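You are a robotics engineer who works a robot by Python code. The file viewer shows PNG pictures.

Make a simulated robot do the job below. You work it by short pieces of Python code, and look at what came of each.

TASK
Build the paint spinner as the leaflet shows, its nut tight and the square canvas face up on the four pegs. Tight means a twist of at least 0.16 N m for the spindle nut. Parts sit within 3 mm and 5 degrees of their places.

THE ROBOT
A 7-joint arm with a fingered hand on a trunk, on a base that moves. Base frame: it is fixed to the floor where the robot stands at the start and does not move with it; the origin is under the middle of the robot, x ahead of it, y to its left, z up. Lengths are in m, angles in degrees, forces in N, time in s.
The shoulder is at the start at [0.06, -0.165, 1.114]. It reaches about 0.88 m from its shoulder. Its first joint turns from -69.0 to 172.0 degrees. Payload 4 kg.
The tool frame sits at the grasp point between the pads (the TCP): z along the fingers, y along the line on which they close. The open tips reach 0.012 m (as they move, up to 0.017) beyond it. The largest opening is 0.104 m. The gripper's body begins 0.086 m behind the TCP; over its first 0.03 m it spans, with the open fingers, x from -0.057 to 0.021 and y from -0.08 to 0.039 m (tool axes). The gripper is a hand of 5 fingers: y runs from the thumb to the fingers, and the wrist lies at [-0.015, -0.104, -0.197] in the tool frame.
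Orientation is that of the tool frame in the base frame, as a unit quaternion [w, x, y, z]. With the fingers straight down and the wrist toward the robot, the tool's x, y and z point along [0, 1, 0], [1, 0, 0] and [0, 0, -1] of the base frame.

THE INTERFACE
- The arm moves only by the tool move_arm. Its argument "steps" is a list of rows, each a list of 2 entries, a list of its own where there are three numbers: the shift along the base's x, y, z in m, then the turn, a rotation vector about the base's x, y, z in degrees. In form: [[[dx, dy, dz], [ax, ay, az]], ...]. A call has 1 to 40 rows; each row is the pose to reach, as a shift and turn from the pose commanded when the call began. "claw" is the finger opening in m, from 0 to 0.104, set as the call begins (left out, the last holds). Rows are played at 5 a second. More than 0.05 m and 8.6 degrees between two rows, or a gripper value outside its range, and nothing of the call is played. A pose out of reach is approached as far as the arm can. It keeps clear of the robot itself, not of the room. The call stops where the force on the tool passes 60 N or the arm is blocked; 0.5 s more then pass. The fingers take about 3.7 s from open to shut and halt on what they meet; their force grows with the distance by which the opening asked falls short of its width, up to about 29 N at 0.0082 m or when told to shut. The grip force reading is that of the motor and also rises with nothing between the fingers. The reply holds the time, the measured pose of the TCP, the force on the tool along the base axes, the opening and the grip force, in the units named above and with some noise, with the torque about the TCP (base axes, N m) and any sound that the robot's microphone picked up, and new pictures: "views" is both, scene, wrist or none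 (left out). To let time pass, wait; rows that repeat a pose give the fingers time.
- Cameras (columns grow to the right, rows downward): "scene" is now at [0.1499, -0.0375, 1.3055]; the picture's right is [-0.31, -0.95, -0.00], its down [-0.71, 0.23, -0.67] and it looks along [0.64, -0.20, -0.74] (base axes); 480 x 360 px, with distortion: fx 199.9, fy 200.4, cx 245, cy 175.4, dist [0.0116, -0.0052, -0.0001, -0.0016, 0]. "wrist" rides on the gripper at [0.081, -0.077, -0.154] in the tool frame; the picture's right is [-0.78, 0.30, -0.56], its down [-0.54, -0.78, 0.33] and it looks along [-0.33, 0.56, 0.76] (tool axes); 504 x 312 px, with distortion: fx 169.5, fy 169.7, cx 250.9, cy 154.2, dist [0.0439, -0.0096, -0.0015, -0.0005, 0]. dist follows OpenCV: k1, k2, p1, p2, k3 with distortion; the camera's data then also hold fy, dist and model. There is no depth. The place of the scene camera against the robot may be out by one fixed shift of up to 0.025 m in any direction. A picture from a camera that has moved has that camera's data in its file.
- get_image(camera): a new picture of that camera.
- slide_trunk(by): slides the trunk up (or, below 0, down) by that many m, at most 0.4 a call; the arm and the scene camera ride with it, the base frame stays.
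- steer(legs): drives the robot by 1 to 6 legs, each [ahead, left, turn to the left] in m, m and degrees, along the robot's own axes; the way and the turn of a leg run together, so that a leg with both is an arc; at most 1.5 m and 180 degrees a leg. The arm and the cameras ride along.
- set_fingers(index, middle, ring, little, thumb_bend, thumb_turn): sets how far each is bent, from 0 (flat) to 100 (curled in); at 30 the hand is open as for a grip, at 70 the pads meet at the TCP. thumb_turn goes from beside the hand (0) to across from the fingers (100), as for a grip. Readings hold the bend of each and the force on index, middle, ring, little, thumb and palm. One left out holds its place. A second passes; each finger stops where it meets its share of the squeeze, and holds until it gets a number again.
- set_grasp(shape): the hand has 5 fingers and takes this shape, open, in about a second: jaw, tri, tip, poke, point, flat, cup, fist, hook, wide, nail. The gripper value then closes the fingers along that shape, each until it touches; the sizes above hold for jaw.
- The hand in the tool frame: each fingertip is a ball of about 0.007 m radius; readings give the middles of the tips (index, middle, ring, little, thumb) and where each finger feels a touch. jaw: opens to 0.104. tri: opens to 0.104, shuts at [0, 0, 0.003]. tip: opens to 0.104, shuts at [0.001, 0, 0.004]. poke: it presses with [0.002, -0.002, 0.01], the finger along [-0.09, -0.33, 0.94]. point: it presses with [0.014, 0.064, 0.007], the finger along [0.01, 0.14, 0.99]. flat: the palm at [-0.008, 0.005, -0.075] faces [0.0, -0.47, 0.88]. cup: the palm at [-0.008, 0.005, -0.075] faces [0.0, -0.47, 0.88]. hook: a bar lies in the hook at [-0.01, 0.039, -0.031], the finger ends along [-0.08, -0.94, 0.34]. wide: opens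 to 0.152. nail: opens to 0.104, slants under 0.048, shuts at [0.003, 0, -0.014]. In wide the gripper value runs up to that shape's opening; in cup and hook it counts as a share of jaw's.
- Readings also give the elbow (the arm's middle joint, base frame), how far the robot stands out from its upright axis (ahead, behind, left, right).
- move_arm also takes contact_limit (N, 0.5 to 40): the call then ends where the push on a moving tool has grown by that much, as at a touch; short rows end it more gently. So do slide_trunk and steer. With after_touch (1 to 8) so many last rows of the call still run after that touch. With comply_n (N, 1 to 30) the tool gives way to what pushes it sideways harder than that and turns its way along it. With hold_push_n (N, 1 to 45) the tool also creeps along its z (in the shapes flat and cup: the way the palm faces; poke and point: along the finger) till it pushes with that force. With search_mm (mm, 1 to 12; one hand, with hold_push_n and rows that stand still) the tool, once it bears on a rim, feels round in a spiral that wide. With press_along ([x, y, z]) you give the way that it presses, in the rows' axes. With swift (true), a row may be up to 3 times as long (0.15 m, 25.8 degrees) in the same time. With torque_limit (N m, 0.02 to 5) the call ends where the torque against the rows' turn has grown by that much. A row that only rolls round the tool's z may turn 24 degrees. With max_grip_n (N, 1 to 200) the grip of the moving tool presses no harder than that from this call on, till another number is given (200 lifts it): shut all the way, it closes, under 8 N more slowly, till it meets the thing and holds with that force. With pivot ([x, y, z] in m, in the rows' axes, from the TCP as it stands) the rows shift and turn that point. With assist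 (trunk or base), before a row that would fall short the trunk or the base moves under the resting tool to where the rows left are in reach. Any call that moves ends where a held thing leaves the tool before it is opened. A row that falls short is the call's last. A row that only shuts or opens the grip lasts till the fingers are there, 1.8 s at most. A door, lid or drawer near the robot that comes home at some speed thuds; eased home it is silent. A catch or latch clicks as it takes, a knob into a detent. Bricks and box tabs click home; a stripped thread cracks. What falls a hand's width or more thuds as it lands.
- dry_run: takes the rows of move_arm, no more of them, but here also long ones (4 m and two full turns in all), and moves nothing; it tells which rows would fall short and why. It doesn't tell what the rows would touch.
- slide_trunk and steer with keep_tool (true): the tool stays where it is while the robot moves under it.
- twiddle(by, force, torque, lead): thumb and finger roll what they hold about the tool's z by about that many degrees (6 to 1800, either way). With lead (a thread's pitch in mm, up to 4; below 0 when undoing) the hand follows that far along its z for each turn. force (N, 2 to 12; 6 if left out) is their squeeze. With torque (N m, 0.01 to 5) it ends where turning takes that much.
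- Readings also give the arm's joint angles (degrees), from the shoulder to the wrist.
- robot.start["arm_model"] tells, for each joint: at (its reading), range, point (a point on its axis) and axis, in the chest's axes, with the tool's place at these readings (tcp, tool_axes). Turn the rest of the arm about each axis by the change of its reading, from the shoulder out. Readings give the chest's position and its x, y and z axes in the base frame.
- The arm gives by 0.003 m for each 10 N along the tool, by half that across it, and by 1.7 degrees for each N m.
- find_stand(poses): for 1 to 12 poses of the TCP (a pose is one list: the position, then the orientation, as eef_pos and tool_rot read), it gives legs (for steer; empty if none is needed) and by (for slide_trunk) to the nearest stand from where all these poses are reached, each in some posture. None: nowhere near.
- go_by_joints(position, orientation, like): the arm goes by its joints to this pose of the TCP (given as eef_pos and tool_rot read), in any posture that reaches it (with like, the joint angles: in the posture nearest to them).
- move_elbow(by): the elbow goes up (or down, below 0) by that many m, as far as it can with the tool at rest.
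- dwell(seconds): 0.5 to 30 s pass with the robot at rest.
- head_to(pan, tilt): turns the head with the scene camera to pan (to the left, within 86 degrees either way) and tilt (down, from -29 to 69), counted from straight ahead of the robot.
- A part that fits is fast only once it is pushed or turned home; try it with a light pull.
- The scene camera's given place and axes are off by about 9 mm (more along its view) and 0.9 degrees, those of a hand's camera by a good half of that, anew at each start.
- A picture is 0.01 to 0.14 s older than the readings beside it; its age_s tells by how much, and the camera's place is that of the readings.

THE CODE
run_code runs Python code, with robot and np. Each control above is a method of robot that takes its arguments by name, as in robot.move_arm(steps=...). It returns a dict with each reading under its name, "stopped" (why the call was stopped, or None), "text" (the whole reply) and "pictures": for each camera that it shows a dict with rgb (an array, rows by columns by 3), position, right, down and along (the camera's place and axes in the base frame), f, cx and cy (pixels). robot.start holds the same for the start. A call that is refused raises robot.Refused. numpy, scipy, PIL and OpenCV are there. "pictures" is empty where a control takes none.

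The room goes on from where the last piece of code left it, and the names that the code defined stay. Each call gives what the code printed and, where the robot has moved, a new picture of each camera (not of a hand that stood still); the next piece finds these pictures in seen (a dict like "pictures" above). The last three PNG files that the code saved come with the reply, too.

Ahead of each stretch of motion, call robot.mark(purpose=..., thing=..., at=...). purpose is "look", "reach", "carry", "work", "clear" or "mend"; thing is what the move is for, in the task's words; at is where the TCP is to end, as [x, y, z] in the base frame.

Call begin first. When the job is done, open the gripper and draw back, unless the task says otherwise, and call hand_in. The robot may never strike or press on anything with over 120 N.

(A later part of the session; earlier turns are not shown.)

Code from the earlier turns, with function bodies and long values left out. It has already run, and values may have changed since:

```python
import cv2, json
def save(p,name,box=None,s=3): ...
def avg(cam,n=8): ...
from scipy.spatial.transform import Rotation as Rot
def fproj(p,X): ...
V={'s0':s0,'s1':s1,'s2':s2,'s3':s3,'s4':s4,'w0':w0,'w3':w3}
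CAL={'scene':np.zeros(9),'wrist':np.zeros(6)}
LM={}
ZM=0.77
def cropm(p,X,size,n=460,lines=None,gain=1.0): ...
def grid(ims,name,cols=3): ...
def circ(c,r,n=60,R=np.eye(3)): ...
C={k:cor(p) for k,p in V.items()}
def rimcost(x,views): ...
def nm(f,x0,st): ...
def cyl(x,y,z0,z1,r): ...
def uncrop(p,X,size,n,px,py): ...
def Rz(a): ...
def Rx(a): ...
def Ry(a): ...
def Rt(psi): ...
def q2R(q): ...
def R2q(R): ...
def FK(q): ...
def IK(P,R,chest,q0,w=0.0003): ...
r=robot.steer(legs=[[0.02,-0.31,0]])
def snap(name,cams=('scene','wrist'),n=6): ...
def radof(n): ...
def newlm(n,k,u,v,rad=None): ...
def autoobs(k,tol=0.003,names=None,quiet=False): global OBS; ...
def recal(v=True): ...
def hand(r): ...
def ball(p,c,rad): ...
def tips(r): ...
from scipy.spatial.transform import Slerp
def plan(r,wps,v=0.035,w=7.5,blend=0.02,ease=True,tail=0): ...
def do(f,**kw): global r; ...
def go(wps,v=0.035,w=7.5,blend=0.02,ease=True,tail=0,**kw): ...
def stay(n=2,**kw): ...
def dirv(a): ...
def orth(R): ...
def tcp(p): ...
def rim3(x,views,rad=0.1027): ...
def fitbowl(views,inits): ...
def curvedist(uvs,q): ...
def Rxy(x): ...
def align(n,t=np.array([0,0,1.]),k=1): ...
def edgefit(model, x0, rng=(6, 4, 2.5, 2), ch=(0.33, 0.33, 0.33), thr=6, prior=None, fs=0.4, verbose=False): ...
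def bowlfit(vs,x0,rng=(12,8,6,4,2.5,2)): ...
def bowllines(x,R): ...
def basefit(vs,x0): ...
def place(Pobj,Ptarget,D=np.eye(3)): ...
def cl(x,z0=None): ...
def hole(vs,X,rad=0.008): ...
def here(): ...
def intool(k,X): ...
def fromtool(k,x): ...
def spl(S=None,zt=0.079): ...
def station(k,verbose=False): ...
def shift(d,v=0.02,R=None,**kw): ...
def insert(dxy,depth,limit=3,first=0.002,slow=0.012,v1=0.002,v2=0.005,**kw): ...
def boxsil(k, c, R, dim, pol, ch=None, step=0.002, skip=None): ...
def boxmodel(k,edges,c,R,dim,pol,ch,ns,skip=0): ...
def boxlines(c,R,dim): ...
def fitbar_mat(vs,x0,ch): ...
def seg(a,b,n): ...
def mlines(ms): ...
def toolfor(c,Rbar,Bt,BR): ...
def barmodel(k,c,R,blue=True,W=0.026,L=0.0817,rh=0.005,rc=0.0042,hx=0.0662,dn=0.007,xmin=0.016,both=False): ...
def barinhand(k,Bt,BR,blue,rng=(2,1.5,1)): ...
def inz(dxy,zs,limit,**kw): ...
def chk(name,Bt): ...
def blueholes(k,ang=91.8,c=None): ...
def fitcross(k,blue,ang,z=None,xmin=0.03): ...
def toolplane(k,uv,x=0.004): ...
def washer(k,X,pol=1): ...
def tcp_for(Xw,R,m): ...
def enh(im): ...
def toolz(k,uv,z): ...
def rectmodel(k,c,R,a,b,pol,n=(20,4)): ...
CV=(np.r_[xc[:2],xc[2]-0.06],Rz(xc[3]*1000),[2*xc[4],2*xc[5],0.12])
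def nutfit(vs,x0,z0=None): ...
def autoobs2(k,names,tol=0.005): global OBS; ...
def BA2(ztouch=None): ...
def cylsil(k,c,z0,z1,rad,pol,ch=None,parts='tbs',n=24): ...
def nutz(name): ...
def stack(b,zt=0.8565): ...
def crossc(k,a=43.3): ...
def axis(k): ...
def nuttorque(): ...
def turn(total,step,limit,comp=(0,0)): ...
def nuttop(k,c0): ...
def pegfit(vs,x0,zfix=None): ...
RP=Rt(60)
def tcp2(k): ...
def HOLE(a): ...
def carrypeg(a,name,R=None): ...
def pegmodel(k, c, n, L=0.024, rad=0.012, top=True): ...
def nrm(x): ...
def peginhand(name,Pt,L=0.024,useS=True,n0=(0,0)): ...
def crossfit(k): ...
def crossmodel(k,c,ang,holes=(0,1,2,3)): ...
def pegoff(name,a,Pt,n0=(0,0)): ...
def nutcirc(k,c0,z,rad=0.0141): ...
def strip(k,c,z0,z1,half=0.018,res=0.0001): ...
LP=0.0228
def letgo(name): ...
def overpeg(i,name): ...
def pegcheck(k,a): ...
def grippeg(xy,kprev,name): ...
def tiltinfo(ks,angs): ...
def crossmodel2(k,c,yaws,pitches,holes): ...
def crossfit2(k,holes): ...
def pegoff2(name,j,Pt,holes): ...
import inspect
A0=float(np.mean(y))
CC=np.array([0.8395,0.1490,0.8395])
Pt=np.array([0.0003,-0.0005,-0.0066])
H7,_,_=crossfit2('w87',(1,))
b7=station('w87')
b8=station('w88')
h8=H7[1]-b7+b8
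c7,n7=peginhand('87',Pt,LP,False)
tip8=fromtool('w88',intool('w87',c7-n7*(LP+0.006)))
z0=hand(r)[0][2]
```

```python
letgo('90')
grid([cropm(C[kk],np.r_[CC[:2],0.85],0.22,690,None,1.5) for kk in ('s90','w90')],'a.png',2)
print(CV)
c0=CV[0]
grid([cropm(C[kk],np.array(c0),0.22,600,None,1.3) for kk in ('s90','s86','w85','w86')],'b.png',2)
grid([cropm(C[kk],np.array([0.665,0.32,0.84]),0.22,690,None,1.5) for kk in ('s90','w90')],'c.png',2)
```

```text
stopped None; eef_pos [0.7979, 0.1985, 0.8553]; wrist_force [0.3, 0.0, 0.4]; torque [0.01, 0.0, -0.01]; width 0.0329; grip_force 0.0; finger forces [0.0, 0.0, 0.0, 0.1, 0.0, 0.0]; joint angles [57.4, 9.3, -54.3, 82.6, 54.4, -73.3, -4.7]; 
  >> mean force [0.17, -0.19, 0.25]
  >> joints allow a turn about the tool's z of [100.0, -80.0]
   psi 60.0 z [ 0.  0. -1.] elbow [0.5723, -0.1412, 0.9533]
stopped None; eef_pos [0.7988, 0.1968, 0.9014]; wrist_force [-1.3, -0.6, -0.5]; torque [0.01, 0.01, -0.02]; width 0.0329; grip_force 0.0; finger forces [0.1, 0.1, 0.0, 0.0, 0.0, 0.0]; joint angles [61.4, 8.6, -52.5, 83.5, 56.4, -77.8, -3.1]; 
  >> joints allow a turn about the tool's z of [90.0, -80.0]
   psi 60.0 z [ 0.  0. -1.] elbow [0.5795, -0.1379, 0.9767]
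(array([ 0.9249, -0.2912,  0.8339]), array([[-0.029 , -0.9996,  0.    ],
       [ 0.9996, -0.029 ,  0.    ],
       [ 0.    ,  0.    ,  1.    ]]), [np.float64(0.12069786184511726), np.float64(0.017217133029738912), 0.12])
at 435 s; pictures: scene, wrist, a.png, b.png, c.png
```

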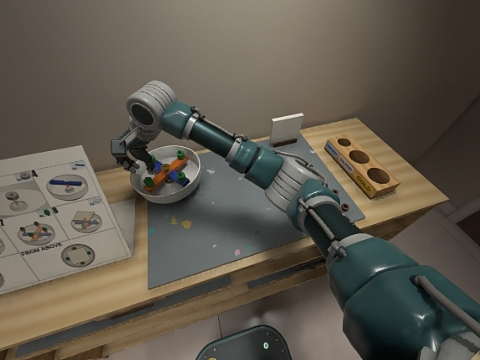

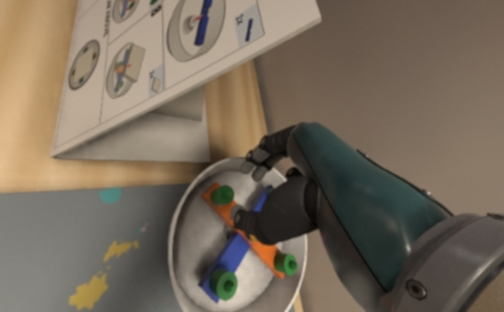

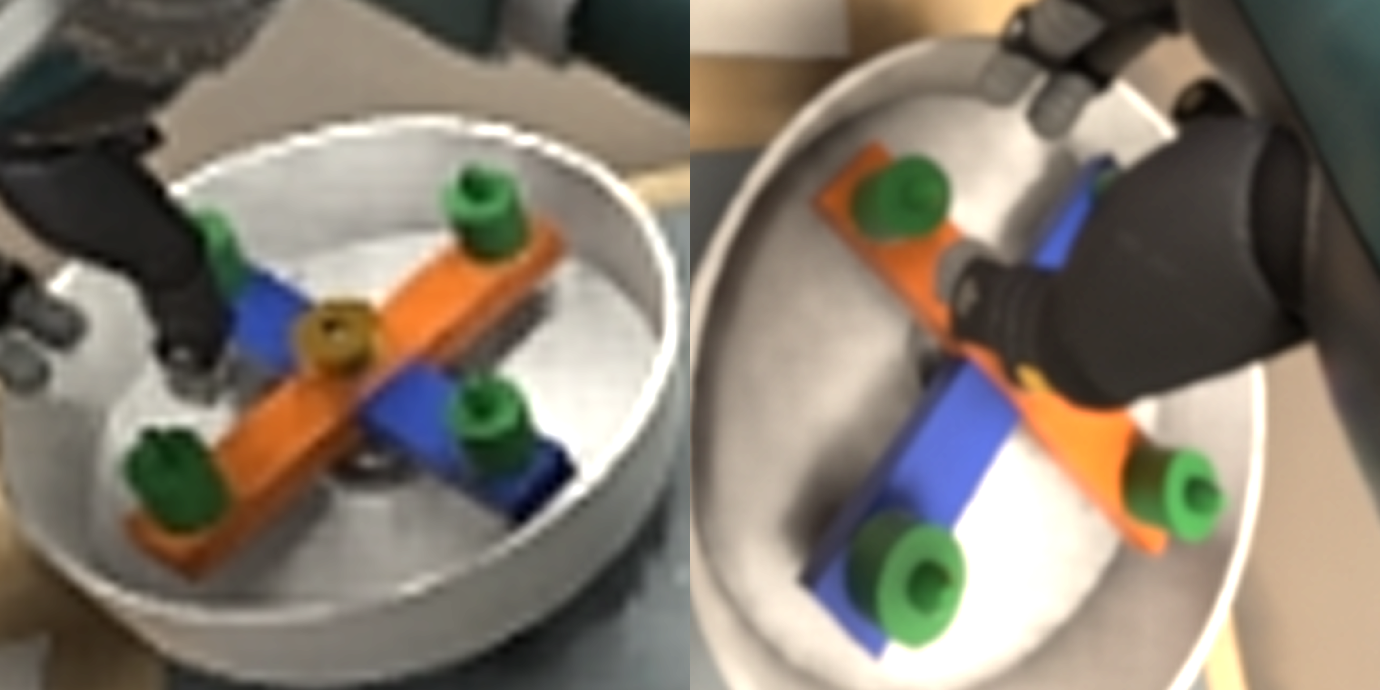

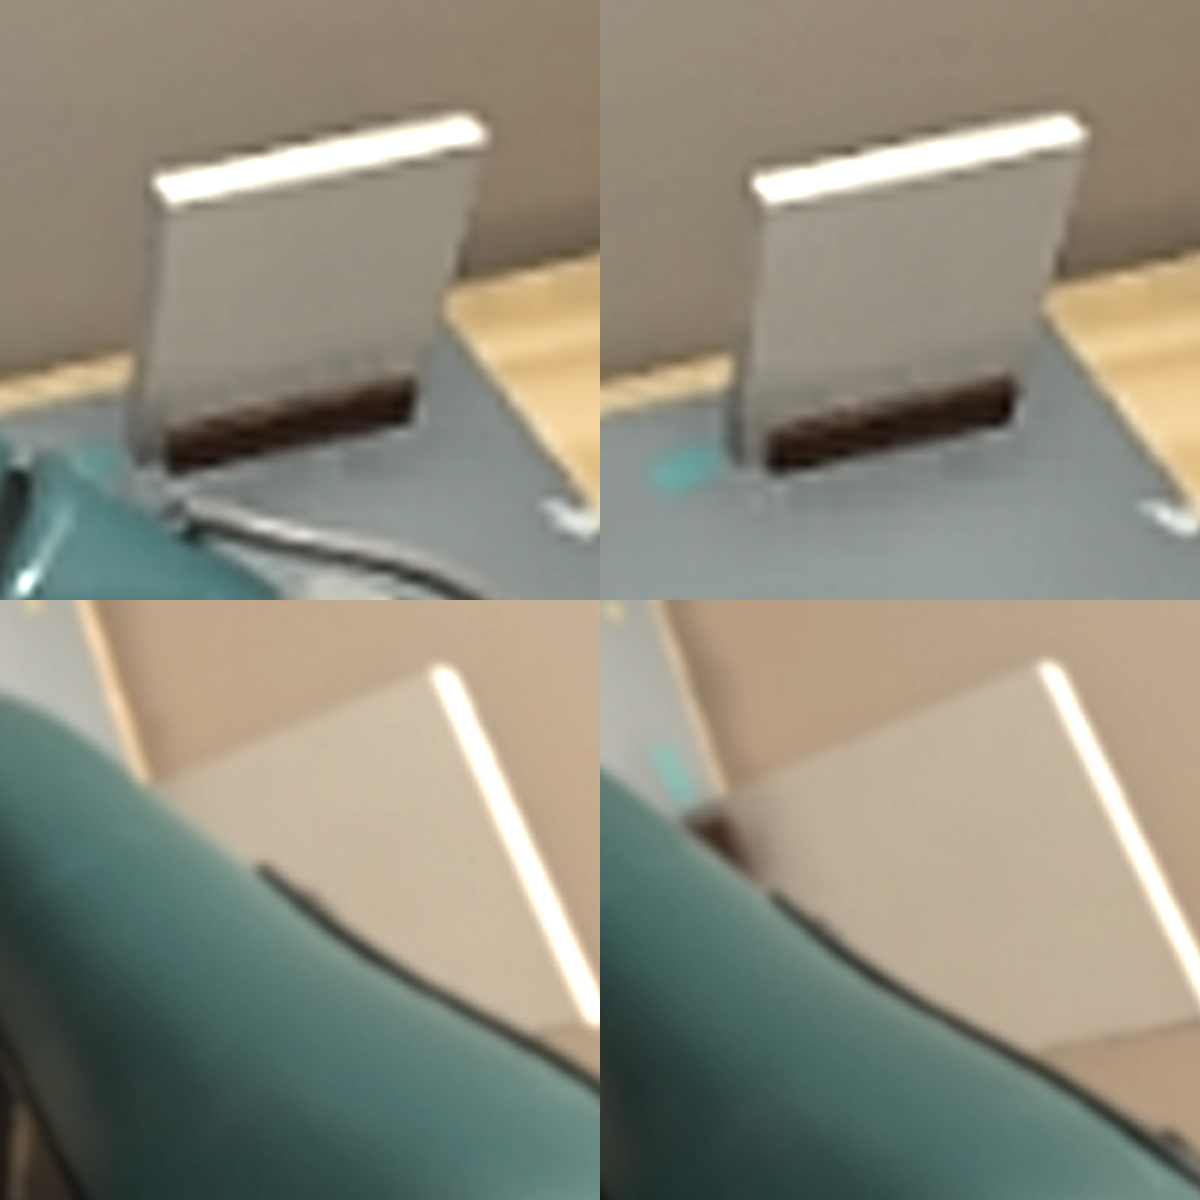

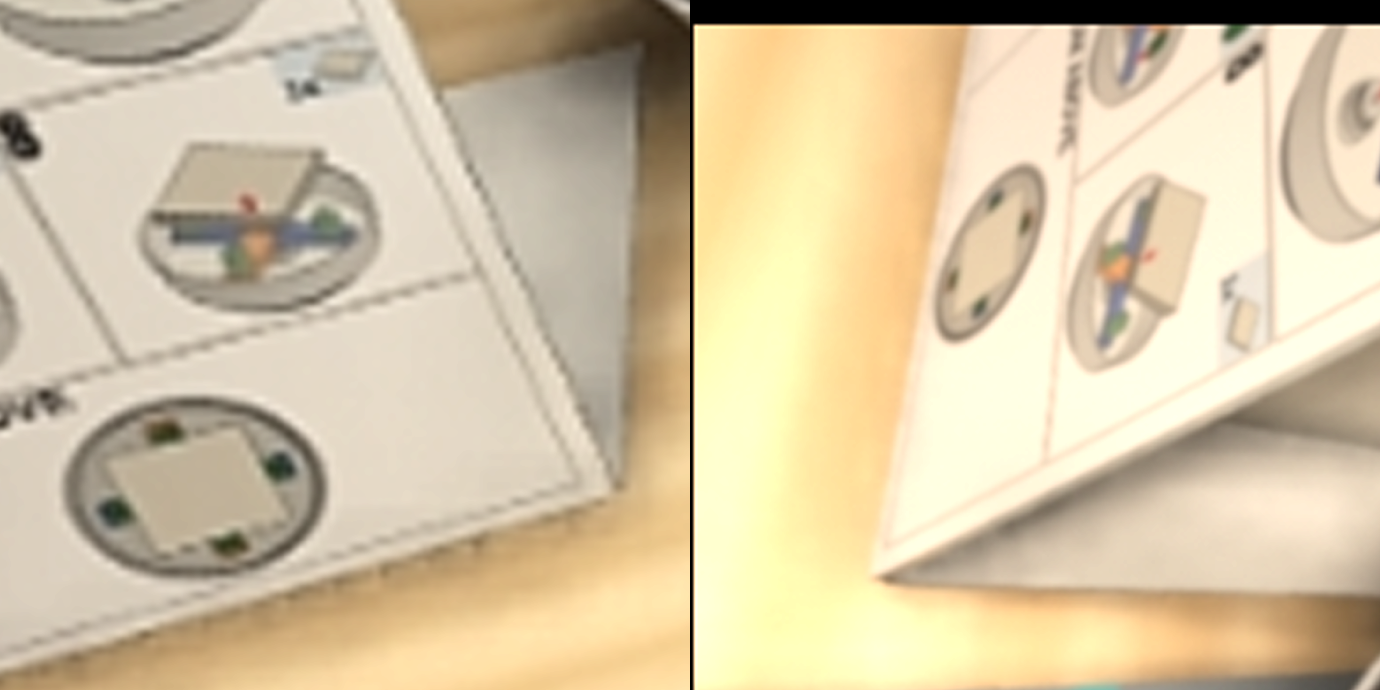

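```python
chest=np.array(r['chest position']);q0=np.array(r['joint angles'])
cv=np.array(CV[0]);RG_=Rz(1.7)@np.array([[0,0,1],[0,-1,0],[1,0,0.]]).T
print(RG_)
OFF=np.array([-0.045,0,0.0])
G=cv-RG_@OFF;print(G)
def sim(r0,rows,q,chest,every=2):
    P0,R0_=hand(r0)
    for i,(s,t) in enumerate(rows):
        P=P0+np.array(s);R=Rot.from_rotvec(np.radians(t)).as_matrix()@R0_
        q,e,pts=IK(P,R,chest,q)
        if i%every==0 or i==len(rows)-1: print(i,P.round(3),'q',q.round(0),'e %.3f'%e,'elb',pts[3].round(3),'wr',pts[5].round(3),'cam',(P+R@[0.081,-0.077,-0.154]).round(3))
    return q
Rm=Slerp([0,1],Rot.from_matrix([RP,RG_]))
pre=G+RG_@[0.01,0,-0.06]
rows=plan(r,[([0.79,0.12,0.93],Rm(0.06).as_matrix()),([0.82,-0.2,0.93],Rm(0.75).as_matrix()),(pre,RG_)])
print(len(rows));qq=sim(r,rows,q0,chest)
print(robot.dry_run(steps=rows)['text'])
import itertools
sol=[]
for q2 in (0,20,40,60,80,100):
  for q5 in (-90,0,90):
    q,e,pts=IK(G,RG_,chest,np.array([20,q2,0,90,q5,-30,0.]))
    if e<1e-3: print(q.round(0),pts[3].round(3),pts[4].round(3))
```

```text
[[ 0.      0.0297  0.9996]
 [ 0.     -0.9996  0.0297]
 [ 1.      0.      0.    ]]
[ 0.9249 -0.2912  0.8789]
24
0 [0.797 0.184 0.906] q [ 60.  12. -51.  87.  57. -78.  -2.] e 0.000 elb [ 0.579 -0.151  0.971] wr [0.755 0.083 1.101] cam [0.687 0.157 1.059]
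2 [0.791 0.126 0.927] q [ 56.  21. -45.  97.  59. -77.   1.] e 0.000 elb [ 0.557 -0.205  0.959] wr [0.735 0.013 1.112] cam [0.675 0.096 1.075]
4 [0.794 0.08  0.93 ] q [ 47.  29. -37. 105.  57. -69.   7.] e 0.000 elb [ 0.515 -0.25   0.931] wr [ 0.709 -0.051  1.09 ] cam [0.666 0.046 1.067]
6 [0.798 0.037 0.93 ] q [ 36.  34. -29. 111.  54. -60.  14.] e 0.000 elb [ 0.465 -0.279  0.905] wr [ 0.682 -0.103  1.061] cam [0.658 0.003 1.055]
8 [ 0.802 -0.007  0.93 ] q [ 24.  36. -19. 115.  49. -50.  20.] e 0.000 elb [ 0.414 -0.291  0.88 ] wr [ 0.656 -0.144  1.03 ] cam [ 0.651 -0.036  1.042]
10 [ 0.806 -0.05   0.93 ] q [ 14.  33.  -9. 116.  45. -42.  26.] e 0.000 elb [ 0.368 -0.282  0.854] wr [ 0.633 -0.174  0.999] cam [ 0.646 -0.071  1.031]
12 [ 0.81  -0.094  0.93 ] q [  6.  27.   0. 117.  40. -35.  30.] e 0.000 elb [ 0.333 -0.252  0.828] wr [ 0.614 -0.194  0.97 ] cam [ 0.643 -0.102  1.021]
14 [ 0.814 -0.137  0.93 ] q [  2.  18.   8. 116.  35. -31.  35.] e 0.000 elb [ 0.313 -0.206  0.806] wr [ 0.602 -0.206  0.945] cam [ 0.643 -0.131  1.013]
16 [ 0.818 -0.181  0.93 ] q [  2.   8.  15. 114.  30. -27.  38.] e 0.000 elb [ 0.312 -0.151  0.792] wr [ 0.597 -0.212  0.926] cam [ 0.646 -0.158  1.007]
18 [ 0.829 -0.22   0.921] q [  6.  -3.  22. 111.  24. -23.  42.] e 0.000 elb [ 0.333 -0.089  0.79 ] wr [ 0.607 -0.209  0.906] cam [ 0.659 -0.18   0.997]
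20 [ 0.846 -0.255  0.906] q [ 13. -13.  31. 104.  18. -18.  44.] e 0.000 elb [ 0.371 -0.03   0.805] wr [ 0.63  -0.201  0.886] cam [ 0.681 -0.198  0.982]
22 [ 0.862 -0.286  0.892] q [ 22. -21.  42.  98.  13. -13.  45.] e 0.000 elb [0.416 0.012 0.834] wr [ 0.658 -0.195  0.875] cam [ 0.703 -0.216  0.972]
23 [ 0.865 -0.293  0.889] q [ 25. -22.  44.  96.  12. -12.  46.] e 0.000 elb [0.427 0.019 0.842] wr [ 0.665 -0.194  0.874] cam [ 0.709 -0.221  0.97 ]
every row is in reach
fingertips at the last pose, as now bent (base frame): [[0.869, -0.315, 0.897], [0.869, -0.315, 0.879], [0.808, -0.287, 0.863], [0.802, -0.286, 0.851], [0.867, -0.268, 0.888]]
[ 31. -17.  42.  82. -16.  -5.  74.] [ 0.462 -0.009  0.852] [ 0.551 -0.063  0.844]
[ 34. -20.  48.  82.  24.  -6.  29.] [0.472 0.005 0.864] [ 0.559 -0.052  0.853]
[ 20.   2.  15.  82. 116.  24. -32.] [ 0.418 -0.112  0.815] [ 0.519 -0.138  0.818]
[ 34. -20.  48.  82.  23.  -6.  30.] [0.472 0.005 0.864] [ 0.559 -0.052  0.853]
[ 20.   4.  11.  82. 117.  26. -29.] [ 0.414 -0.128  0.815] [ 0.516 -0.15   0.817]
[ 34. -20.  48.  82.  22.  -6.  31.] [0.472 0.005 0.864] [ 0.558 -0.052  0.853]
[ 34. -20.  48.  82.  22.  -6.  32.] [0.472 0.005 0.863] [ 0.558 -0.053  0.853]
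[ 19.  12.   2.  82. 119.  34. -21.] [ 0.408 -0.169  0.819] [ 0.512 -0.179  0.82 ]
[ 33. -20.  48.  82.  21.  -6.  32.] [0.472 0.004 0.863] [ 0.558 -0.053  0.853]
[ 19.  16.  -3.  82. 121.  37. -17.] [ 0.406 -0.192  0.825] [ 0.511 -0.196  0.825]
[ 33. -20.  48.  82.  20.  -6.  33.] [0.471 0.004 0.863] [ 0.558 -0.053  0.852]
[ 19.  20.  -8.  82. 123.  41. -14.] [ 0.406 -0.214  0.832] [ 0.511 -0.212  0.83 ]
at 435 s; pictures: scene, wrist
```

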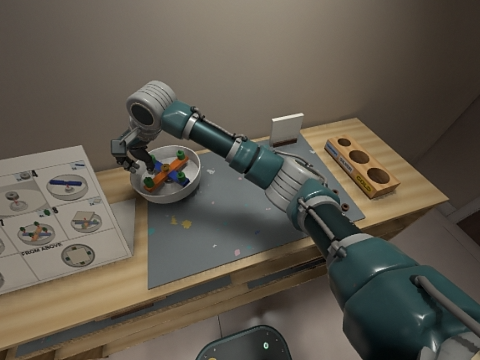

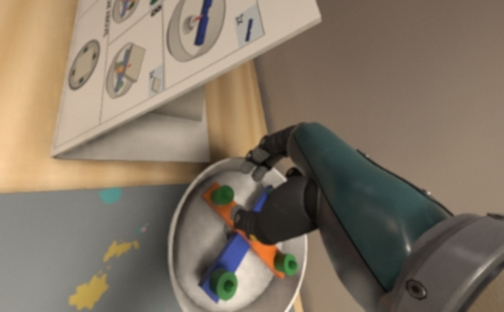

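```python
dzT=0.12
rr=dict(r);rr['eef_pos']=(np.array(r['eef_pos'])+[0,0,dzT]).tolist();ch2=chest+[0,0,dzT]
rows=plan(rr,[([0.80,0.10,1.01],Rm(0.12).as_matrix()),([0.83,-0.24,0.92],Rm(0.85).as_matrix()),(pre,RG_)])
print(len(rows));qq=sim(rr,rows,q0,ch2,3)
for q2 in (-20,0,20,40,60,100):
  for q5 in (0,90):
    q,e,pts=IK(G,RG_,ch2,np.array([20,q2,0,90,q5,-30,0.]))
    if e<1e-3: print(q.round(0),pts[3].round(3),pts[4].round(3),pts[5].round(3))
# way back
RF=Rt(40);TF=np.r_[CC[:2],0.87]-RF@OFF;print(TF)
r2=dict(r);r2['eef_pos']=(G+[0,0,0.03]).tolist();r2['tool_rot']=R2q(RG_)
Rb=Slerp([0,1],Rot.from_matrix([RG_,RF]))
rows2=plan(r2,[(G+[-0.06,0.03,0.07],Rb(0.05).as_matrix()),(TF+[0,-0.06,0.09],Rb(0.92).as_matrix()),(TF+[0,0,0.04],RF)])
q1,_,_=IK(G+[0,0,0.03],RG_,ch2,qq)
sim(r2,rows2,q1,ch2,3)
```

```text
23
0 [0.799 0.183 1.02 ] q [ 59.  12. -51.  87.  57. -77.  -2.] e 0.000 elb [ 0.576 -0.154  1.086] wr [0.755 0.08  1.213] cam [0.688 0.155 1.172]
3 [0.801 0.091 1.008] q [ 44.  27. -40. 102.  55. -65.   5.] e 0.000 elb [ 0.508 -0.242  1.038] wr [ 0.719 -0.039  1.17 ] cam [0.674 0.057 1.145]
6 [0.807 0.025 0.99 ] q [ 26.  34. -27. 108.  50. -47.  12.] e 0.000 elb [ 0.425 -0.279  0.998] wr [ 0.678 -0.115  1.108] cam [ 0.662 -0.007  1.109]
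9 [ 0.812 -0.041  0.973] q [ 10.  32. -14. 108.  46. -30.  18.] e 0.000 elb [ 0.349 -0.273  0.963] wr [ 0.641 -0.166  1.043] cam [ 0.653 -0.062  1.074]
12 [ 0.818 -0.107  0.955] q [ -0.  23.  -3. 105.  45. -16.  22.] e 0.000 elb [ 0.299 -0.232  0.935] wr [ 0.614 -0.194  0.983] cam [ 0.649 -0.109  1.042]
15 [ 0.824 -0.173  0.938] q [-3. 13.  6. 99. 46. -5. 25.] e 0.000 elb [ 0.284 -0.176  0.916] wr [ 0.603 -0.205  0.934] cam [ 0.652 -0.151  1.015]
18 [ 0.831 -0.239  0.92 ] q [ 0.  2. 17. 91. 48.  2. 27.] e 0.000 elb [ 0.303 -0.114  0.907] wr [ 0.61  -0.207  0.901] cam [ 0.663 -0.191  0.995]
21 [ 0.86  -0.286  0.893] q [11. -7. 27. 78. 51. 10. 27.] e 0.000 elb [ 0.366 -0.067  0.918] wr [ 0.657 -0.196  0.876] cam [ 0.702 -0.217  0.973]
22 [ 0.865 -0.293  0.889] q [13. -7. 28. 76. 51. 11. 27.] e 0.000 elb [ 0.376 -0.063  0.921] wr [ 0.665 -0.194  0.874] cam [ 0.709 -0.221  0.97 ]
[24. -5. 30. 59. 32. 17. 43.] [ 0.437 -0.076  0.945] [ 0.528 -0.109  0.906] [ 0.725 -0.193  0.864]
[20.  5. 10. 59. 71. 26. 22.] [ 0.418 -0.132  0.937] [ 0.514 -0.151  0.9  ] [ 0.725 -0.193  0.864]
[24. -5. 29. 59. 34. 17. 41.] [ 0.436 -0.078  0.944] [ 0.527 -0.111  0.906] [ 0.725 -0.193  0.864]
[20.  6.  7. 59. 74. 27. 22.] [ 0.417 -0.138  0.937] [ 0.513 -0.156  0.901] [ 0.725 -0.193  0.864]
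[24. -5. 29. 59. 36. 17. 40.] [ 0.435 -0.08   0.943] [ 0.527 -0.112  0.905] [ 0.725 -0.193  0.864]
[20.  8.  5. 59. 77. 28. 21.] [ 0.416 -0.145  0.938] [ 0.512 -0.161  0.901] [ 0.725 -0.193  0.864]
[24. -4. 28. 59. 38. 17. 39.] [ 0.434 -0.083  0.943] [ 0.526 -0.114  0.905] [ 0.725 -0.193  0.864]
[20.  9.  2. 59. 80. 30. 20.] [ 0.415 -0.153  0.939] [ 0.512 -0.167  0.902] [ 0.725 -0.193  0.864]
[23. -4. 27. 59. 40. 18. 37.] [ 0.433 -0.085  0.942] [ 0.525 -0.116  0.904] [ 0.725 -0.193  0.864]
[20. 11. -1. 59. 84. 32. 20.] [ 0.415 -0.161  0.94 ] [ 0.511 -0.174  0.903] [ 0.725 -0.193  0.864]
[23. -3. 24. 59. 46. 19. 34.] [ 0.43  -0.091  0.941] [ 0.523 -0.12   0.903] [ 0.725 -0.193  0.864]
[20. 14. -7. 59. 91. 36. 19.] [ 0.415 -0.18   0.945] [ 0.511 -0.188  0.906] [ 0.725 -0.193  0.864]
[0.8106 0.1835 0.87  ]
0 [ 0.914 -0.286  0.916] q [22. -8. 31. 71. 50. 10. 22.] e 0.000 elb [ 0.423 -0.058  0.94 ] wr [ 0.712 -0.19   0.901] cam [ 0.757 -0.215  0.997]
3 [ 0.862 -0.24   0.95 ] q [ 13. -17.  33.  92.  44.  -8.  15.] e 0.000 elb [ 0.373 -0.011  0.93 ] wr [ 0.647 -0.178  0.937] cam [ 0.701 -0.18   1.031]
6 [ 0.852 -0.171  0.952] q [  7. -12.  24.  99.  40. -19.  10.] e 0.000 elb [ 0.339 -0.036  0.917] wr [ 0.629 -0.168  0.956] cam [ 0.688 -0.132  1.04 ]
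9 [ 0.843 -0.103  0.953] q [  5.  -8.  16. 105.  34. -32.   6.] e 0.000 elb [ 0.331 -0.057  0.912] wr [ 0.628 -0.152  0.991] cam [ 0.682 -0.081  1.053]
12 [ 0.833 -0.035  0.955] q [  8.  -4.   7. 108.  28. -48.   3.] e 0.000 elb [ 0.349 -0.077  0.914] wr [ 0.643 -0.122  1.035] cam [ 0.681 -0.026  1.069]
15 [0.823 0.034 0.957] q [ 16.  -1.  -3. 107.  22. -64.   0.] e 0.000 elb [ 0.392 -0.088  0.925] wr [ 0.671 -0.071  1.083] cam [0.684 0.037 1.087]
18 [0.814 0.102 0.959] q [ 27.  -2. -15. 101.  19. -79.  -4.] e 0.000 elb [ 0.45  -0.079  0.952] wr [0.706 0.002 1.128] cam [0.69  0.107 1.104]
21 [0.811 0.173 0.919] q [ 33.  -7. -25.  86.  16. -81.  -8.] e 0.000 elb [ 0.481 -0.047  0.976] wr [0.736 0.091 1.113] cam [0.698 0.184 1.072]
22 [0.811 0.183 0.91 ] q [ 34.  -8. -26.  83.  15. -80.  -9.] e 0.000 elb [ 0.485 -0.041  0.98 ] wr [0.74  0.105 1.107] cam [0.7   0.196 1.064]
at 435 s; pictures: none, as the robot has not moved
```

```python
robot.mark(purpose="reach",thing="canvas",at=G.tolist())
do(robot.set_grasp,shape='wide');print(r['fingertips'],r['bend'])
do(robot.slide_trunk,by=0.12)
rows=plan(r,[([0.80,0.10,1.01],Rm(0.12).as_matrix()),([0.83,-0.24,0.92],Rm(0.85).as_matrix()),(pre+[-0.012,0,0.002],RG_)])
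rows+=[[(np.array(rows[-1][0])+np.array([0.012,0,-0.002])*s).tolist(),rows[-1][1]] for s in (0.55,0.9,1)]
dr=robot.dry_run(steps=rows)['text'];print(dr)
if dr.startswith('every row'):
    do(robot.move_arm,steps=rows)
    snap('91',n=10)
    print(r['text'])
    grid([cropm(C[kk],cv,0.26,690,boxlines(*CV),1.3) for kk in ('s91','w91')],'a.png',2)
```

```text
stopped None; eef_pos [0.7988, 0.1968, 0.9009]; wrist_force [-0.7, 0.1, -0.2]; torque [-0.02, -0.01, 0.0]; width 0.1493; grip_force 0.1; finger forces [0.0, 0.1, 0.1, 0.0, 0.1, 0.1]; joint angles [61.4, 8.6, -52.5, 83.4, 56.4, -77.7, -3.1]; 
   psi 60.0 z [ 0.  0. -1.] elbow [0.5795, -0.1379, 0.9767]
[[0.0051, 0.0799, -0.0138], [-0.0115, 0.0818, -0.0116], [-0.0297, 0.0755, -0.0127], [-0.0458, 0.0694, -0.0292], [-0.0014, -0.0829, -0.0123]] [15.0, 17.0, 18.0, 13.0, 0.0, 100.0]
stopped None; eef_pos [0.7999, 0.1965, 1.0186]; wrist_force [-0.4, 0.1, 0.7]; torque [0.01, -0.01, -0.04]; width 0.1513; grip_force 0.1; finger forces [0.0, 0.0, 0.0, 0.1, 0.0, 0.1]; joint angles [61.8, 8.9, -53.0, 83.5, 56.9, -77.5, -2.8]; 
   psi 60.0 z [ 0.  0. -1.] elbow [0.5789, -0.1364, 1.095]
every row is in reach
fingertips at the last pose, as now bent (base frame): [[0.852, -0.374, 0.896], [0.853, -0.375, 0.879], [0.849, -0.375, 0.863], [0.828, -0.371, 0.844], [0.846, -0.209, 0.89]]
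stopped None; eef_pos [0.8639, -0.2926, 0.8906]; wrist_force [-0.1, -0.2, -0.4]; torque [0.01, -0.01, 0.02]; width 0.1513; grip_force 0.0; finger forces [0.0, 0.0, 0.0, 0.0, 0.0, 0.1]; joint angles [12.1, -6.0, 24.4, 77.2, 60.5, 13.2, 19.3]; 
  >> joints allow a turn about the tool's z of [0.0, -240.0]
   psi -88.1 z [ 0.9994  0.0339 -0.0001] elbow [0.3651, -0.0748, 0.9196]
time_s: 443.3
eef_pos: [0.8639, -0.2926, 0.8906]
tool_rot: [-0.01, 0.707, 0.014, 0.707]
wrist_force: [-0.1, -0.2, -0.4]
torque: [0.01, -0.01, 0.02]
width: 0.1513
grip_force: 0.0
shape: wide
bend: [15.0, 16.0, 13.0, 0.0, 0.0, 100.0]
finger forces: [0.0, 0.0, 0.0, 0.0, 0.0, 0.1]
fingertips: [[0.0054, 0.0823, -0.0146], [-0.0116, 0.0824, -0.0129], [-0.0272, 0.0825, -0.0173], [-0.0462, 0.0782, -0.0379], [0.0003, -0.0843, -0.0149]]
joint angles: [12.1, -6.0, 24.4, 77.2, 60.5, 13.2, 19.3]
elbow: [0.3651, -0.0748, 0.9196]
joints allow a turn about the tool's z of: [0.0, -240.0]
trunk travel left (down, up): [-0.74, 0.17]
robot x, y, heading: [0.2196, 0.0651, -0.4]
stands out: [0.646, 0.24, 0.24, 0.451]
chest position: [0.2209, 0.0619, 1.2462]
chest axes: [[1.0, -0.0063, -0.0019], [0.0063, 1.0, 0.002], [0.0019, -0.002, 1.0]]
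head pan, tilt: [-15.1, 49.9]
at 443 s; pictures: scene, wrist, a.png
```

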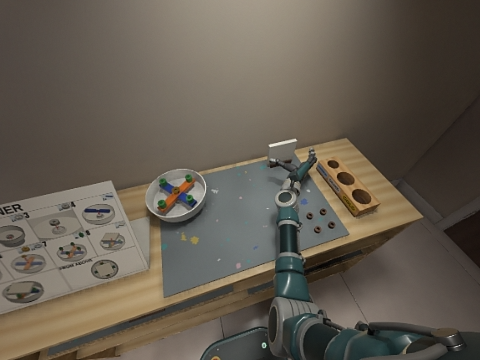

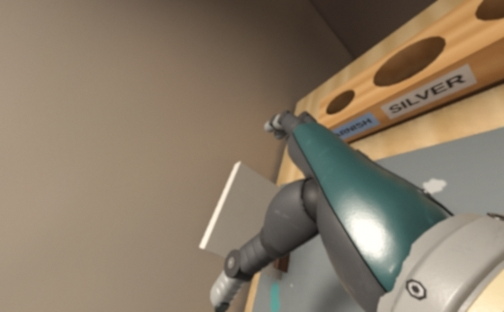

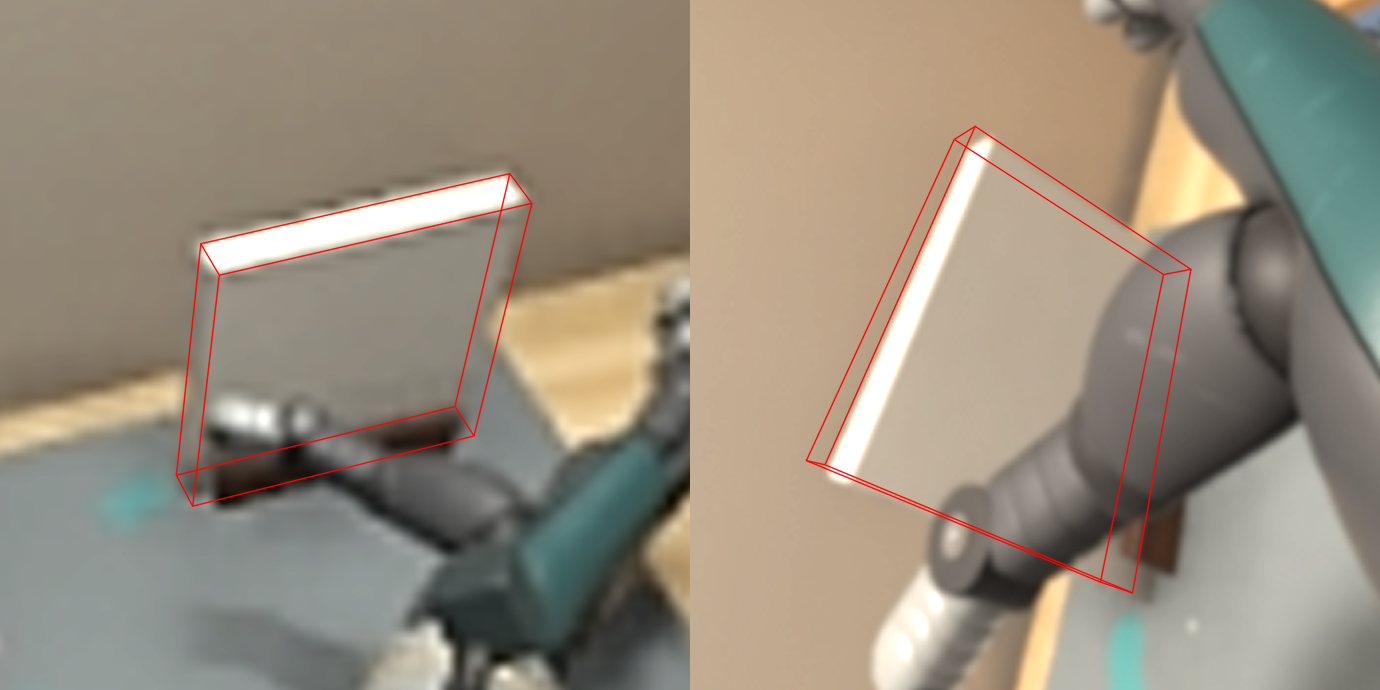

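```python
print(CAL)
print(tcp(V['w91']),hand(r))
ks=[k for k in C if k[0]=='w']
vis=[]
for k in ks:
    p=C[k];X=cv+[0,0,0.06]
    if (X-p['position'])@p['along']>0.05:
        q=fproj(p,X[None])[0]
        if 5<q[0]<499 and 5<q[1]<307: vis.append(k);print(k,q.round(0),p['position'].round(3))
```

```text
{'scene': array([ 0.0013, -0.0028, -0.0005, -0.0045,  0.0004,  0.0131,  0.0006, -0.011 , -0.004 ]), 'wrist': array([ 0.007 , -0.0041,  0.0027, -0.0077,  0.0064, -0.001 ])}
(array([ 0.863 , -0.2932,  0.8902]), array([[ 0.0002,  0.0334,  0.9994],
       [ 0.0066, -0.9994,  0.0334],
       [ 1.    ,  0.0066, -0.0005]])) (array([ 0.8639, -0.2926,  0.8906]), array([[-0.0001,  0.0339,  0.9994],
       [ 0.0057, -0.9994,  0.0339],
       [ 1.    ,  0.0057, -0.0001]]))
w0 [238.  32.] [ 0.233 -0.348  1.263]
w3 [344. 108.] [0.434 0.036 1.093]
w5 [263.  28.] [ 0.45  -0.282  1.095]
w6 [390. 191.] [ 0.548 -0.114  1.022]
w7 [390. 191.] [ 0.548 -0.114  1.022]
w8 [473. 257.] [ 0.518 -0.151  0.956]
w9 [404. 267.] [ 0.532 -0.131  1.04 ]
w10 [372. 288.] [ 0.508 -0.165  1.015]
w13 [393. 179.] [ 0.602 -0.364  0.986]
w14 [435. 169.] [ 0.604 -0.366  0.939]
w20 [366. 172.] [ 0.738 -0.338  0.966]
w21 [392. 161.] [ 0.744 -0.342  0.941]
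w22 [419. 247.] [0.763 0.191 1.033]
w23 [429. 249.] [0.764 0.19  1.02 ]
w24 [439. 249.] [0.763 0.187 1.006]
w25 [416. 246.] [0.762 0.201 1.003]
w26 [428. 248.] [0.763 0.203 0.986]
w34 [408. 171.] [0.615 0.231 1.027]
w35 [479. 200.] [0.591 0.215 0.933]
w36 [492. 200.] [0.595 0.216 0.917]
w37 [492. 201.] [0.594 0.214 0.918]
w38 [470. 200.] [0.587 0.216 0.945]
w43 [354. 133.] [ 0.86  -0.073  0.965]
w44 [382. 128.] [ 0.871 -0.081  0.939]
w45 [381. 126.] [ 0.869 -0.082  0.939]
w58 [455. 299.] [0.76  0.209 1.011]
w63 [401. 172.] [ 0.544 -0.32   0.985]
w64 [420. 171.] [ 0.543 -0.317  0.961]
w72 [407. 171.] [ 0.488 -0.319  0.99 ]
w73 [431. 167.] [ 0.489 -0.318  0.957]
w79 [386. 142.] [ 0.546 -0.376  0.988]
w80 [408. 138.] [ 0.546 -0.371  0.96 ]
w85 [396. 145.] [ 0.491 -0.375  0.989]
w86 [416. 139.] [ 0.492 -0.374  0.959]
w91 [217. 195.] [ 0.704 -0.228  0.967]
at 443 s; pictures: none, as the robot has not moved
```

```python
kk=['w0','w5','w3','w13','w20','w21','w43','w44','w79','w85','w34','w91']
grid([cropm(C[k],cv+[0,0,0.01],0.22,400,boxlines(*CV),1.2) for k in kk],'a.png',4)
```

```text
at 443 s; pictures: a.png
```

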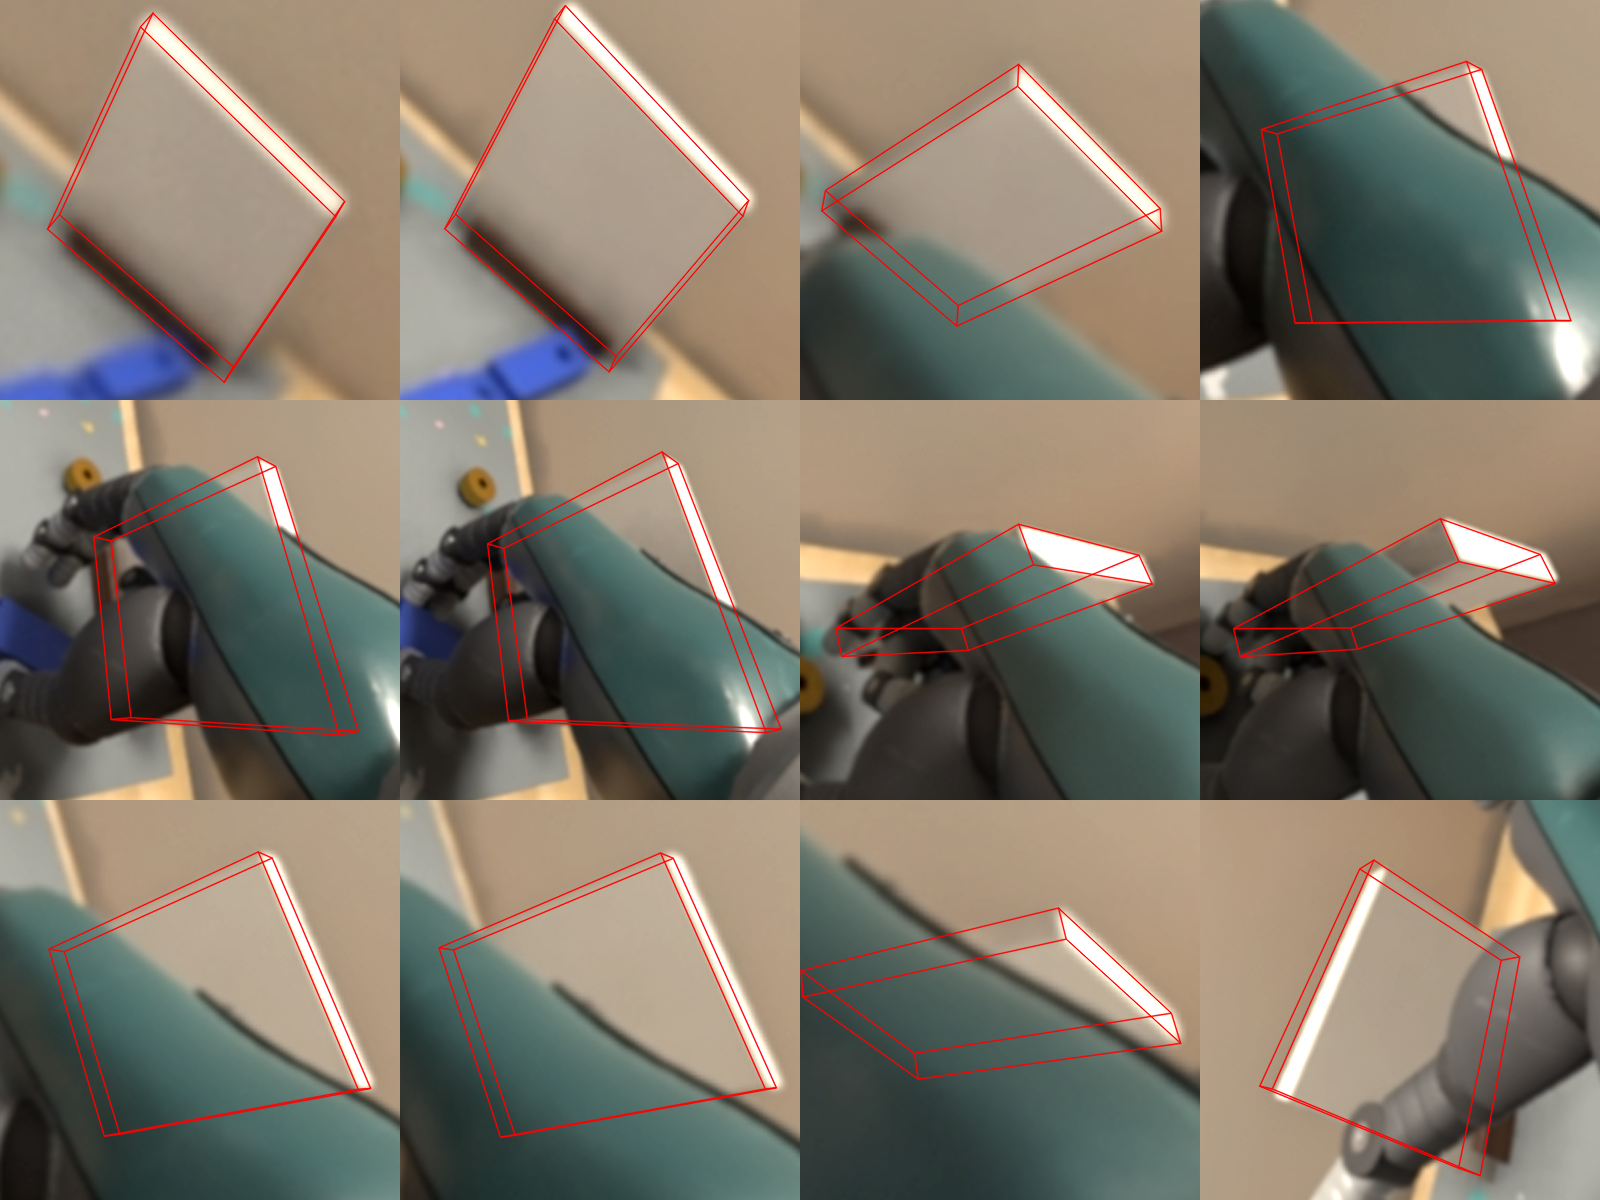

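```python
snap('92',n=10)
T=tips(r)
def ball(k,X,rad=0.007):
    v=X-C[k]['position'];v/=np.linalg.norm(v);a=np.cross(v,[0,0,1.]);a/=np.linalg.norm(a);b=np.cross(v,a);t=np.linspace(0,2*np.pi,30)
    return X+rad*(np.cos(t)[:,None]*a+np.sin(t)[:,None]*b)
grid([cropm(C[k],hand(r)[0],0.26,760,boxlines(*CV)+[ball(k,X) for X in T],1.3) for k in ('s92','w92')],'a.png',2)
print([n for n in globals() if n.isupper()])
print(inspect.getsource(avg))
print(V['w92']['position'],V['w91']['position'],seen['wrist']['position'])
print({k:v for k,v in V['w92'].items() if k!='rgb'})
```

```text
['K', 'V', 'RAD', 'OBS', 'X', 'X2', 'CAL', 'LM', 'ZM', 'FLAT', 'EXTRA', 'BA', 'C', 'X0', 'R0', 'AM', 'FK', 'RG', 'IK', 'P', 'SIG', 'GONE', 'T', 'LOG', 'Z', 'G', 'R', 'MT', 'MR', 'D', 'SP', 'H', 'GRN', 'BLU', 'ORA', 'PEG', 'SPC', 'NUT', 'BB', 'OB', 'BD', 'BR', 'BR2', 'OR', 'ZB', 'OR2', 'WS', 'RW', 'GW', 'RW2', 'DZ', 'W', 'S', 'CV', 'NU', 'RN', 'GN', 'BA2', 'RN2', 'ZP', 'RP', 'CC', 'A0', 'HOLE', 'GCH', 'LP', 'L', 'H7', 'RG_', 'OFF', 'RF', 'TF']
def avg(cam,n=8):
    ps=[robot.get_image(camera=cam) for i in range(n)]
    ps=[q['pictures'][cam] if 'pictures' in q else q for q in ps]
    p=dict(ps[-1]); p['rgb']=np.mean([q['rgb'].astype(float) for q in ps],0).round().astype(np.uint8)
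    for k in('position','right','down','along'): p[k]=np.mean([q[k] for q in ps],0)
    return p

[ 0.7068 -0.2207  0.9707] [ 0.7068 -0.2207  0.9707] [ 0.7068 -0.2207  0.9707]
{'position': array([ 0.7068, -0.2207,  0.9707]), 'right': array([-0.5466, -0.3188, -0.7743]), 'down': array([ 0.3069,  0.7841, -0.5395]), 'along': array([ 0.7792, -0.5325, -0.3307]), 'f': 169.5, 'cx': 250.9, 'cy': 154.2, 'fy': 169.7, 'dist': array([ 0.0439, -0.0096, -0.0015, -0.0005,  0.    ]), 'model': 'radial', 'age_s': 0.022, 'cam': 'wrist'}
at 443 s; pictures: a.png
```

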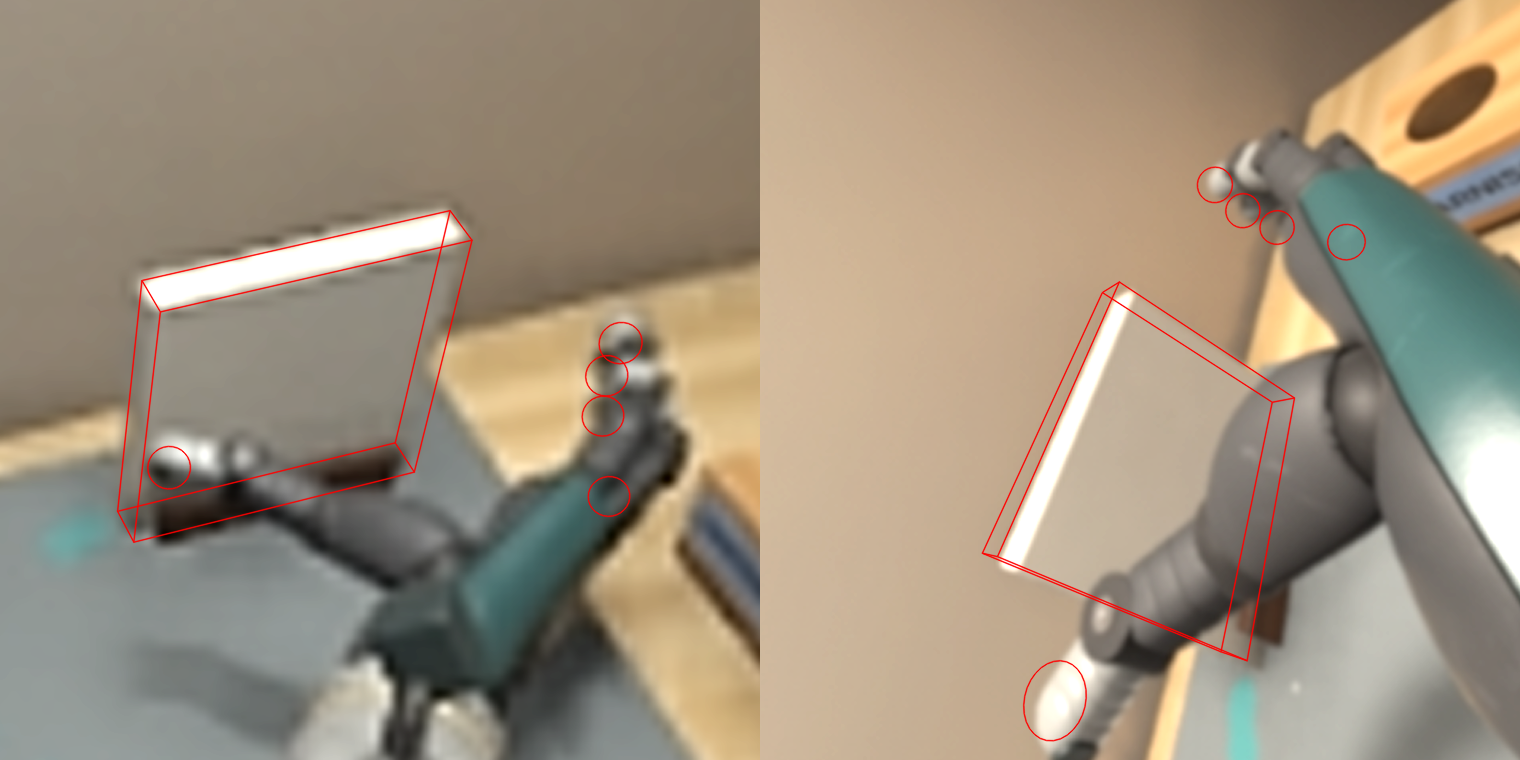

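```python
print(type(LM),len(LM))
try:
    items=list(LM.items())
except: items=list(enumerate(LM))
p=C['w92']
vis=[]
for n_,X in items:
    X=np.array(X,float)
    if len(X)==2: X=np.r_[X,ZM]
    if (X-p['position'])@p['along']>0.05:
        q=fproj(p,X[None])[0]
        if 0<q[0]<504 and 0<q[1]<312: vis.append(X);print(n_,X,q)
im=cv2.resize(p['rgb'],None,fx=3,fy=3,interpolation=cv2.INTER_CUBIC)
for X in vis:
    q=(fproj(p,X[None])[0]+0.5)*3;cv2.circle(im,tuple(int(v) for v in q),6,(255,0,0),1)
save(im,'a.png')
```

```text
<class 'dict'> 25
bh1 [ 0.8768 -0.3193  0.7887] [300.5004 206.9759]
bh3 [ 0.7551 -0.2706  0.7879] [426.8943 264.8691]
white3 [ 0.7521 -0.3465  0.7738] [419.1699 179.7568]
at 443 s; pictures: none, as the robot has not moved
```

```python
from PIL import Image
Image.fromarray(im).save('a.png')
Image.fromarray(enh(cropm(p,cv+[0,0,0.01],0.22,900,None,1.0))).save('b.png')
```

```text
at 443 s; pictures: a.png, b.png
```

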